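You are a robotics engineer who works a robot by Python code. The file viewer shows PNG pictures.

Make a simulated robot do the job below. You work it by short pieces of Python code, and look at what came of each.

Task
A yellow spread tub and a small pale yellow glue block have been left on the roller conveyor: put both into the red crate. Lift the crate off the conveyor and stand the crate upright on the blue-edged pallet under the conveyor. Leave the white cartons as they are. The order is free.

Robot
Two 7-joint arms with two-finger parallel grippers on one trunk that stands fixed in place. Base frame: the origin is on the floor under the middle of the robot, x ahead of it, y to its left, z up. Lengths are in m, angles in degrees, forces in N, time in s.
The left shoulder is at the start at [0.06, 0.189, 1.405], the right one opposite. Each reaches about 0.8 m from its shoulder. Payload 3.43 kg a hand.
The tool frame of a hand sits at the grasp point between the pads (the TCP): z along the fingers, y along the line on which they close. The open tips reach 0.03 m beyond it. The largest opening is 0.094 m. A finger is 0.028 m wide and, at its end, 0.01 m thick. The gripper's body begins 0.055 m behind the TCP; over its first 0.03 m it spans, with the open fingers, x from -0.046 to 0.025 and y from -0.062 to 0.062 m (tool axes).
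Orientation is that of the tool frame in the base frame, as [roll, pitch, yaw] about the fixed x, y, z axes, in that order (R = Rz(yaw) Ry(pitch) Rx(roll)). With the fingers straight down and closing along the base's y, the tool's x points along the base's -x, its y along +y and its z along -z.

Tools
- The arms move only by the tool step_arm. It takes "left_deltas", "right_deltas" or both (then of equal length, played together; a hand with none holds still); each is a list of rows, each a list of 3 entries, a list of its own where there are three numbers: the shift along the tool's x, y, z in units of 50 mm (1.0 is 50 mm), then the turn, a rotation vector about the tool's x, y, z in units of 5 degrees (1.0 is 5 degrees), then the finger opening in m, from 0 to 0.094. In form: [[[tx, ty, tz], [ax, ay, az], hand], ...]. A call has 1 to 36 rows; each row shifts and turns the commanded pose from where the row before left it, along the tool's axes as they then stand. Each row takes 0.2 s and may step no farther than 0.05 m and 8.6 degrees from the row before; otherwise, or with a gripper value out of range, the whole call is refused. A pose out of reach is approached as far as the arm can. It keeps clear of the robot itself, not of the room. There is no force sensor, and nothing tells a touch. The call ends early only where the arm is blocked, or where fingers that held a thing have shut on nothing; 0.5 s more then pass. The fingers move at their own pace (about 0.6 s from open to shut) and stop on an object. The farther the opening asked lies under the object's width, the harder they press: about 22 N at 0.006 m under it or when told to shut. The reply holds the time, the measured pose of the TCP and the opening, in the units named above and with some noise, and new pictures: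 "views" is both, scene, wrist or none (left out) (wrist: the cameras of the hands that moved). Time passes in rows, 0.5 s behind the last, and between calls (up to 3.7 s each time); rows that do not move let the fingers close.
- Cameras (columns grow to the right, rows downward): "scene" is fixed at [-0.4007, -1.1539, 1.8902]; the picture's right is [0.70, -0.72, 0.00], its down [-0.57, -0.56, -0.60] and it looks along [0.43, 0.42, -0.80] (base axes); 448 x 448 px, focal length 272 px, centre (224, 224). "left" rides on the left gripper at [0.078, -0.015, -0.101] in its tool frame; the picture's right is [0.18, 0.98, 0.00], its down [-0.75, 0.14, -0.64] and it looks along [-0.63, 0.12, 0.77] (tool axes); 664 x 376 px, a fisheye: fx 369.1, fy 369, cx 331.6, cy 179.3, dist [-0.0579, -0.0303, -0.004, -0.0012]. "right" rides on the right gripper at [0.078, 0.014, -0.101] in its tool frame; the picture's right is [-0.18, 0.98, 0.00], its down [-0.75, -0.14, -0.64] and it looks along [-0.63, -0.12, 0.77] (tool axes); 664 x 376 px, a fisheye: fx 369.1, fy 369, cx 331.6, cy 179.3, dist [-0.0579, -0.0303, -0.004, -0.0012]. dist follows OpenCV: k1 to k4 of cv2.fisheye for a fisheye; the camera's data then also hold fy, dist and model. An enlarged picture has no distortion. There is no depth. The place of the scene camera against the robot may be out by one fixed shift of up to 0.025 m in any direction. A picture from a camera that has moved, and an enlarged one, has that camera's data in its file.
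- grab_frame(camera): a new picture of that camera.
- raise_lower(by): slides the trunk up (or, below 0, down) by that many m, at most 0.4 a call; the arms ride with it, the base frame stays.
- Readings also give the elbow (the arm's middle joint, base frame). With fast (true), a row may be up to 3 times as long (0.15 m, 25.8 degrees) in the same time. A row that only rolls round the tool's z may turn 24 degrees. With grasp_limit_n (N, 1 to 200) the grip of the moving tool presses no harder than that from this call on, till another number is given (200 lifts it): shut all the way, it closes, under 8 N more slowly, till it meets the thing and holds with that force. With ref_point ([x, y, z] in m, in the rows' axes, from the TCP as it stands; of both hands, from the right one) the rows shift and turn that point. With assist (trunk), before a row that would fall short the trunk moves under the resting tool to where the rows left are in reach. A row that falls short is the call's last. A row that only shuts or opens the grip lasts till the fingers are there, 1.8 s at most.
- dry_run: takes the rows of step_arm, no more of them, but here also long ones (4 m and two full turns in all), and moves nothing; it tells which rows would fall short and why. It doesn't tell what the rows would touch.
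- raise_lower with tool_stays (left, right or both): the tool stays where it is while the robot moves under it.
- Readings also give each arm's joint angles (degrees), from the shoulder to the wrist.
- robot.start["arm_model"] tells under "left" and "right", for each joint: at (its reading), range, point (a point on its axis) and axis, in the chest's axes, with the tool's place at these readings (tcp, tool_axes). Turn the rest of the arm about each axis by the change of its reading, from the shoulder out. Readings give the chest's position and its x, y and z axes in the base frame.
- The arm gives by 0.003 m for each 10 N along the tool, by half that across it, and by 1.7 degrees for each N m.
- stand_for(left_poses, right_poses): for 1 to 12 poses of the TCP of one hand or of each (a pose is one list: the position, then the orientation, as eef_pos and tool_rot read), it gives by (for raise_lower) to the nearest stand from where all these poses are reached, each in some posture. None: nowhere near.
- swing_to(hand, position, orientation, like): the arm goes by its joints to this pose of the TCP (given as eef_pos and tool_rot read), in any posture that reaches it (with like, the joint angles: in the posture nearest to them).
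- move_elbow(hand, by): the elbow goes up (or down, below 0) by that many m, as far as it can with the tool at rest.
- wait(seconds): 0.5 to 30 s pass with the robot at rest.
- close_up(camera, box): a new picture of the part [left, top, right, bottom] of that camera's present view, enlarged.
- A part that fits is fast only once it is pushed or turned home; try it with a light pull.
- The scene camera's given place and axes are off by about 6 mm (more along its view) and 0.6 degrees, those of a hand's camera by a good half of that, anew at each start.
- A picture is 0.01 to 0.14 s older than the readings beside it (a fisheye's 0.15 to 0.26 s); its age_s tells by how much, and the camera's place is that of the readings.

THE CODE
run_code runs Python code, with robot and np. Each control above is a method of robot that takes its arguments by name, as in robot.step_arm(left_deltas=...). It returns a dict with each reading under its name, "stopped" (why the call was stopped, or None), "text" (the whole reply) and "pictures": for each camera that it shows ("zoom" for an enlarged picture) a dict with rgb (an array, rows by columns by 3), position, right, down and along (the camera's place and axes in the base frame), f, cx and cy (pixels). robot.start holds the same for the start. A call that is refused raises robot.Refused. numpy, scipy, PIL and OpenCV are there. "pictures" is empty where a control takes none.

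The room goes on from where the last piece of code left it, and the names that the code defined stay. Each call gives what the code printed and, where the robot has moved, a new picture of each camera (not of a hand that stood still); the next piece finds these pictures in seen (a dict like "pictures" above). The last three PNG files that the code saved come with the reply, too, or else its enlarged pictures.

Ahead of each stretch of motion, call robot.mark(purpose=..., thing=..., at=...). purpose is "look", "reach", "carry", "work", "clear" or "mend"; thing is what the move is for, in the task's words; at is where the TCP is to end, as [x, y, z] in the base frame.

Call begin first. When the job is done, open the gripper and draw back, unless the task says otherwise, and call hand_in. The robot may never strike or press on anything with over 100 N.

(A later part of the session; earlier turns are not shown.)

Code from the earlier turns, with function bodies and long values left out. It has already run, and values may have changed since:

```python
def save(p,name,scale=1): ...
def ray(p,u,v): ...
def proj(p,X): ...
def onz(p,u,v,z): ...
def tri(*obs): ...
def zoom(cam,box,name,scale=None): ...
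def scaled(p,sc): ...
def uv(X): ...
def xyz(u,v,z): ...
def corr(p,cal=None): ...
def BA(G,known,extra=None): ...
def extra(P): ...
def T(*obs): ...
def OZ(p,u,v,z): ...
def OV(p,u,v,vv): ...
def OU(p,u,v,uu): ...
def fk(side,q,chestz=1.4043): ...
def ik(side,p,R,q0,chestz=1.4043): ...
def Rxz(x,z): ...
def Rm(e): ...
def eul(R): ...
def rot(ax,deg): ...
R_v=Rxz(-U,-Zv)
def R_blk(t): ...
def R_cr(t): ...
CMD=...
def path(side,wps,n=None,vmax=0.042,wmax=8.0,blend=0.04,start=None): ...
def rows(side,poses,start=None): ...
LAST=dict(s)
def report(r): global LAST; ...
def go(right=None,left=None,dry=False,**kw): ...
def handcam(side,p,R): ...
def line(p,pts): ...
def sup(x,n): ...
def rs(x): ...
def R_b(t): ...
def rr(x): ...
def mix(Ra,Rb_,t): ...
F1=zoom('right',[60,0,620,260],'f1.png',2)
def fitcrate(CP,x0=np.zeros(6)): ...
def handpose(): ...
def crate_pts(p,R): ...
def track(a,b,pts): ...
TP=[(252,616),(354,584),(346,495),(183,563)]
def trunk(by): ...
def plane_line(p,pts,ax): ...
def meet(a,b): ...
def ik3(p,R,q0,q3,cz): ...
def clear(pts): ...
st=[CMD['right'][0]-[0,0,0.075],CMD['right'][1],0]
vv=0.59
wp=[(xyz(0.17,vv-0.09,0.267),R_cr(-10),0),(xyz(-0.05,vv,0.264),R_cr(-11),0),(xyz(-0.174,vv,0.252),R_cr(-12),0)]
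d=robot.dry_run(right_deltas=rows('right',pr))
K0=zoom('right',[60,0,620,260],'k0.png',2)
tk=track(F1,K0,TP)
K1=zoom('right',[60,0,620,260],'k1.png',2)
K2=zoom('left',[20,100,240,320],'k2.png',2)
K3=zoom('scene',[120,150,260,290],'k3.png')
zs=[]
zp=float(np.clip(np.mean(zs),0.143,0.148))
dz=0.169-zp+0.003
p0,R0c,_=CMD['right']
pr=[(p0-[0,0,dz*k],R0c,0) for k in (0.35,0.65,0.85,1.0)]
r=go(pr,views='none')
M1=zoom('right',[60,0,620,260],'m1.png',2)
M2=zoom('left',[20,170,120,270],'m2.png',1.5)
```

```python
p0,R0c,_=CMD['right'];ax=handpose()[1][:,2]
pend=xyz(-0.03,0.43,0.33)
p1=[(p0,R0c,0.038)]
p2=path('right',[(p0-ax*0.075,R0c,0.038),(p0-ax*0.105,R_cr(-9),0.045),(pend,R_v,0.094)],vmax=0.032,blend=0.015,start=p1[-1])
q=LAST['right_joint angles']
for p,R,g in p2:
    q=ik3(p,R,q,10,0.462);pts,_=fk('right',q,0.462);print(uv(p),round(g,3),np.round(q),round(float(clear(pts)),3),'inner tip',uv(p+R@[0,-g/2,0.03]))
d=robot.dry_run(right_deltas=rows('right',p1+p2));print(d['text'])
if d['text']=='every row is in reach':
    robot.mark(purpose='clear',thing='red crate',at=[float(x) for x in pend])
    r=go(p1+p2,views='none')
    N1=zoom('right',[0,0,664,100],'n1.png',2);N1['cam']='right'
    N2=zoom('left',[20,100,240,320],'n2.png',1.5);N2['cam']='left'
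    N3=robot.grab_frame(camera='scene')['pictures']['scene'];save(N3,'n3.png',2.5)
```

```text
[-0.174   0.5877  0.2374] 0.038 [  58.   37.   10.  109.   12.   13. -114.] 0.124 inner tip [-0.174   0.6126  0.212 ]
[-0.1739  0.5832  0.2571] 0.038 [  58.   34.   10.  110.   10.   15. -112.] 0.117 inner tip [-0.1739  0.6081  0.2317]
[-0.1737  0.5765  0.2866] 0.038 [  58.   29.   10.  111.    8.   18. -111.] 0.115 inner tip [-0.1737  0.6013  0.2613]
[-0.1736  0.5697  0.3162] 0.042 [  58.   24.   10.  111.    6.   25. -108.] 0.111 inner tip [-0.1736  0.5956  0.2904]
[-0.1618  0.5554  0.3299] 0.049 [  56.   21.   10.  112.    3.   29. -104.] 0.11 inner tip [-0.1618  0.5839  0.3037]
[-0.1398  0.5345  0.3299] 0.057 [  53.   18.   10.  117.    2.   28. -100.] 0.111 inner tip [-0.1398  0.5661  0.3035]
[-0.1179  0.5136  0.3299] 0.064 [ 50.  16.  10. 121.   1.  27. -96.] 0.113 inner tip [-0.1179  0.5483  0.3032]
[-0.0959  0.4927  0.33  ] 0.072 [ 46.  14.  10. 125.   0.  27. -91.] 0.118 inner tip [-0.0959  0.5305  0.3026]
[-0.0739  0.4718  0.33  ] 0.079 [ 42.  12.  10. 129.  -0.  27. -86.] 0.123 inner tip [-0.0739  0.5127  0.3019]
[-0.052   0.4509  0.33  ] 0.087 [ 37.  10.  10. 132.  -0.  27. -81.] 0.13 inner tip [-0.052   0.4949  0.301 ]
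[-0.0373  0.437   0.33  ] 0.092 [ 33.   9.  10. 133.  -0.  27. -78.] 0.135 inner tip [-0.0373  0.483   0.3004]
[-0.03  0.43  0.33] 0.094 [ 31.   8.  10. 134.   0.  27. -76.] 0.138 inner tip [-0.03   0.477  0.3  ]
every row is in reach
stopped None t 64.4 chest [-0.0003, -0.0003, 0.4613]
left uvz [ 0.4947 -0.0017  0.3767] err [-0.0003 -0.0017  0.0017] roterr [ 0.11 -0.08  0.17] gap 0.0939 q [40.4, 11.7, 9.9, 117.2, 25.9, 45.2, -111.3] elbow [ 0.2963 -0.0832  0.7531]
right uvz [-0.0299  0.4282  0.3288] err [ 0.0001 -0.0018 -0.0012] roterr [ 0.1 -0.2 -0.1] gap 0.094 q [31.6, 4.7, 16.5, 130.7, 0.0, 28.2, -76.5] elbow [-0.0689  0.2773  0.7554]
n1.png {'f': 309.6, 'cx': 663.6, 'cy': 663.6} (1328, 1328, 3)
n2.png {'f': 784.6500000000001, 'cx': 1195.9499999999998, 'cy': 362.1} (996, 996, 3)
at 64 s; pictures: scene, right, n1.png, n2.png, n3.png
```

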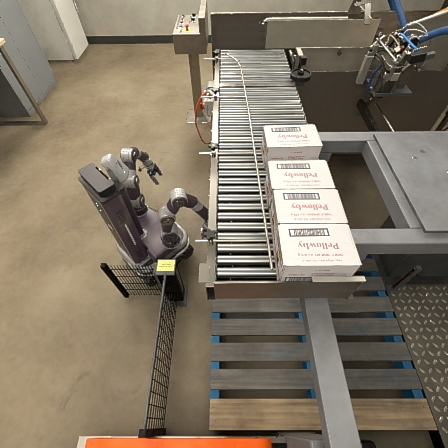

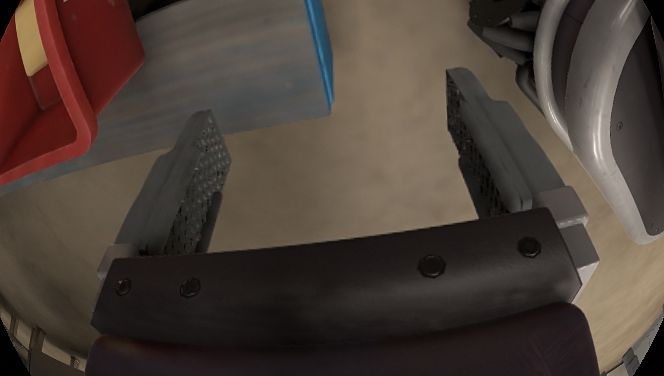

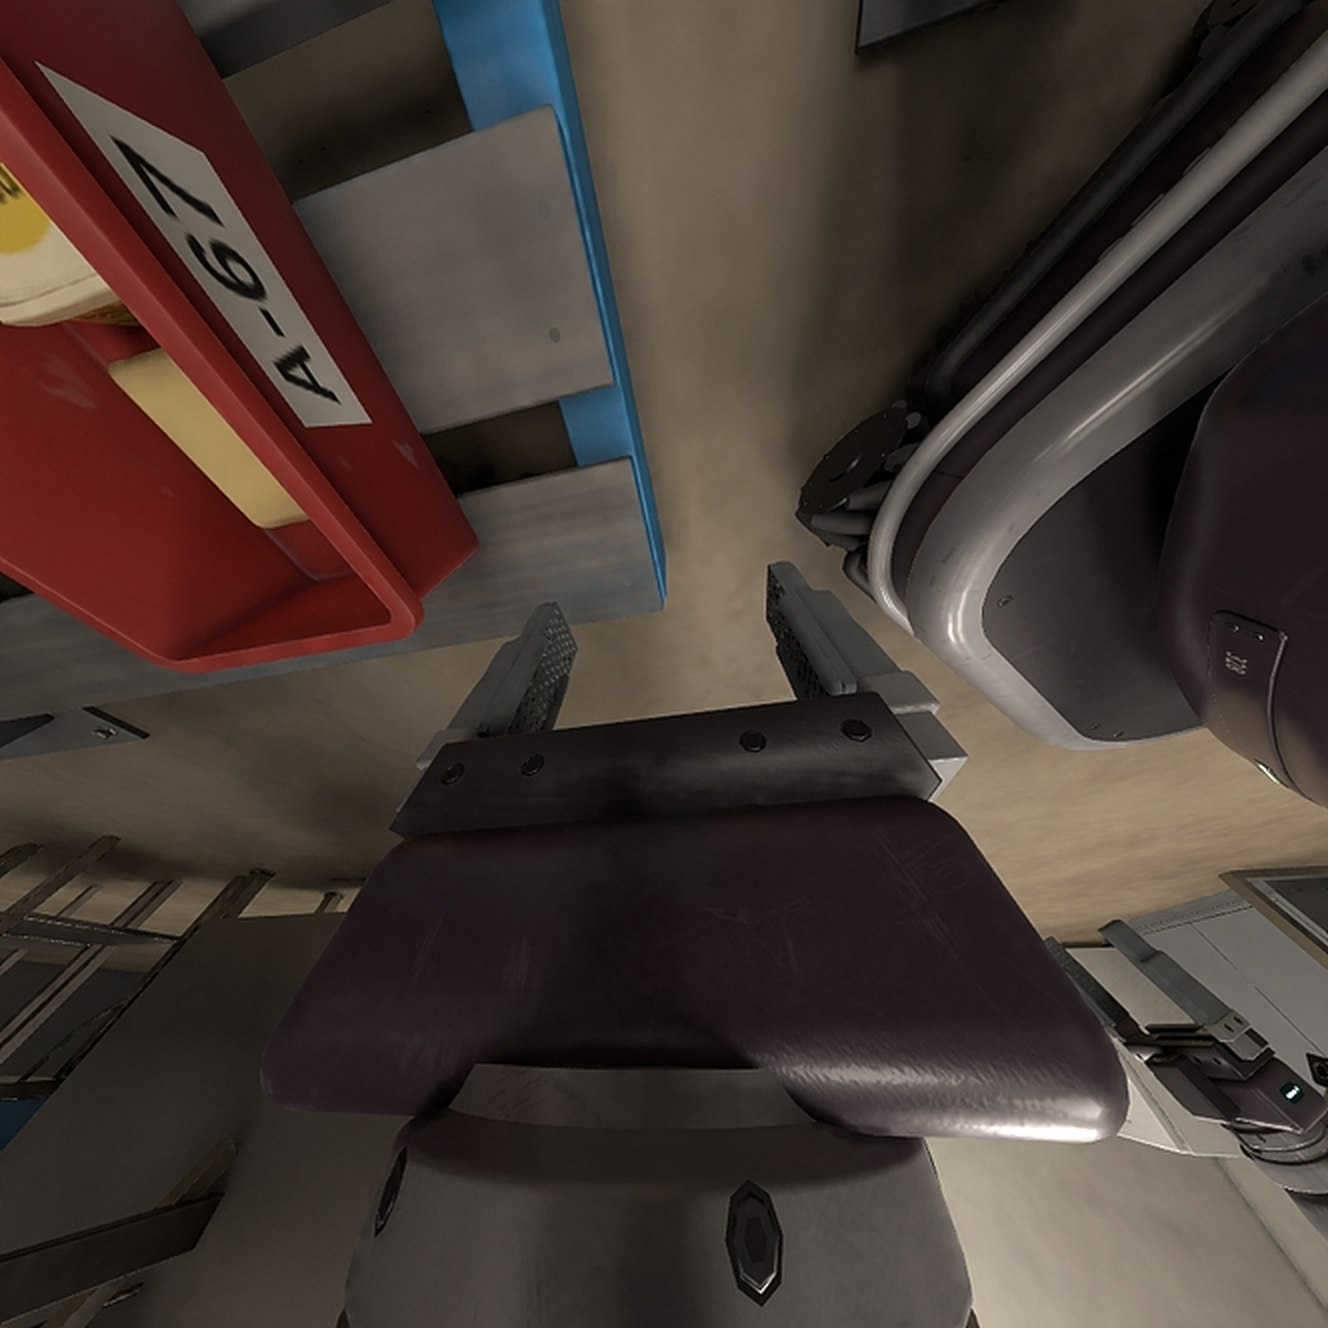

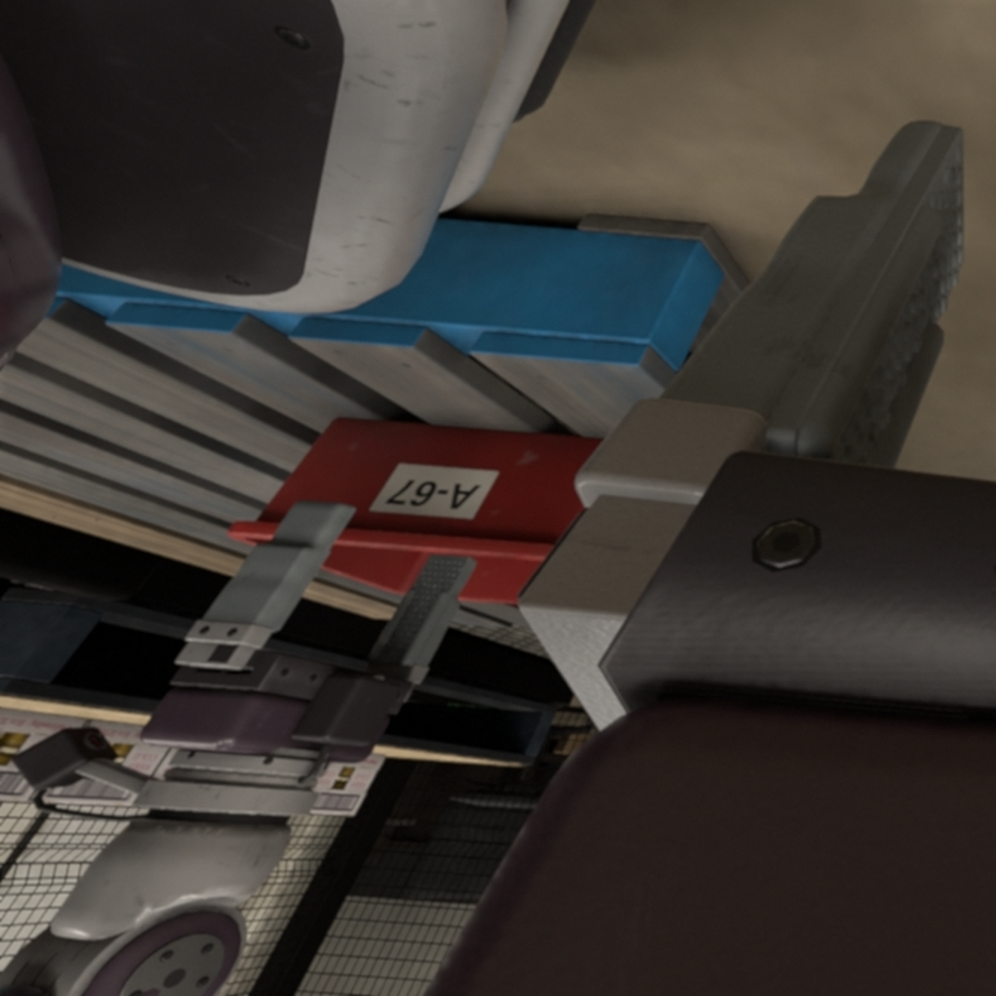

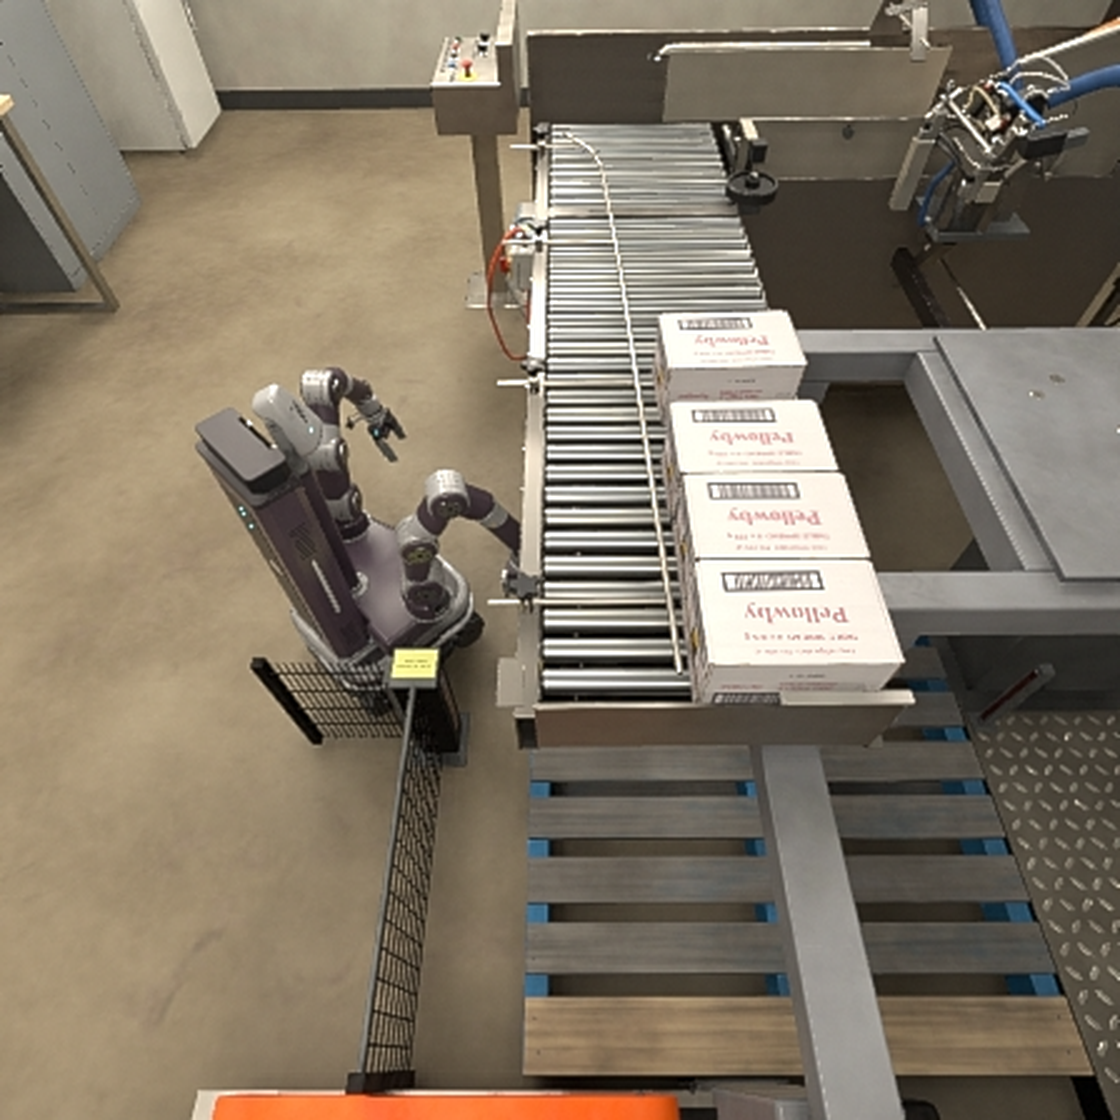

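Request:
hand_in()

```text
Handed in.
```

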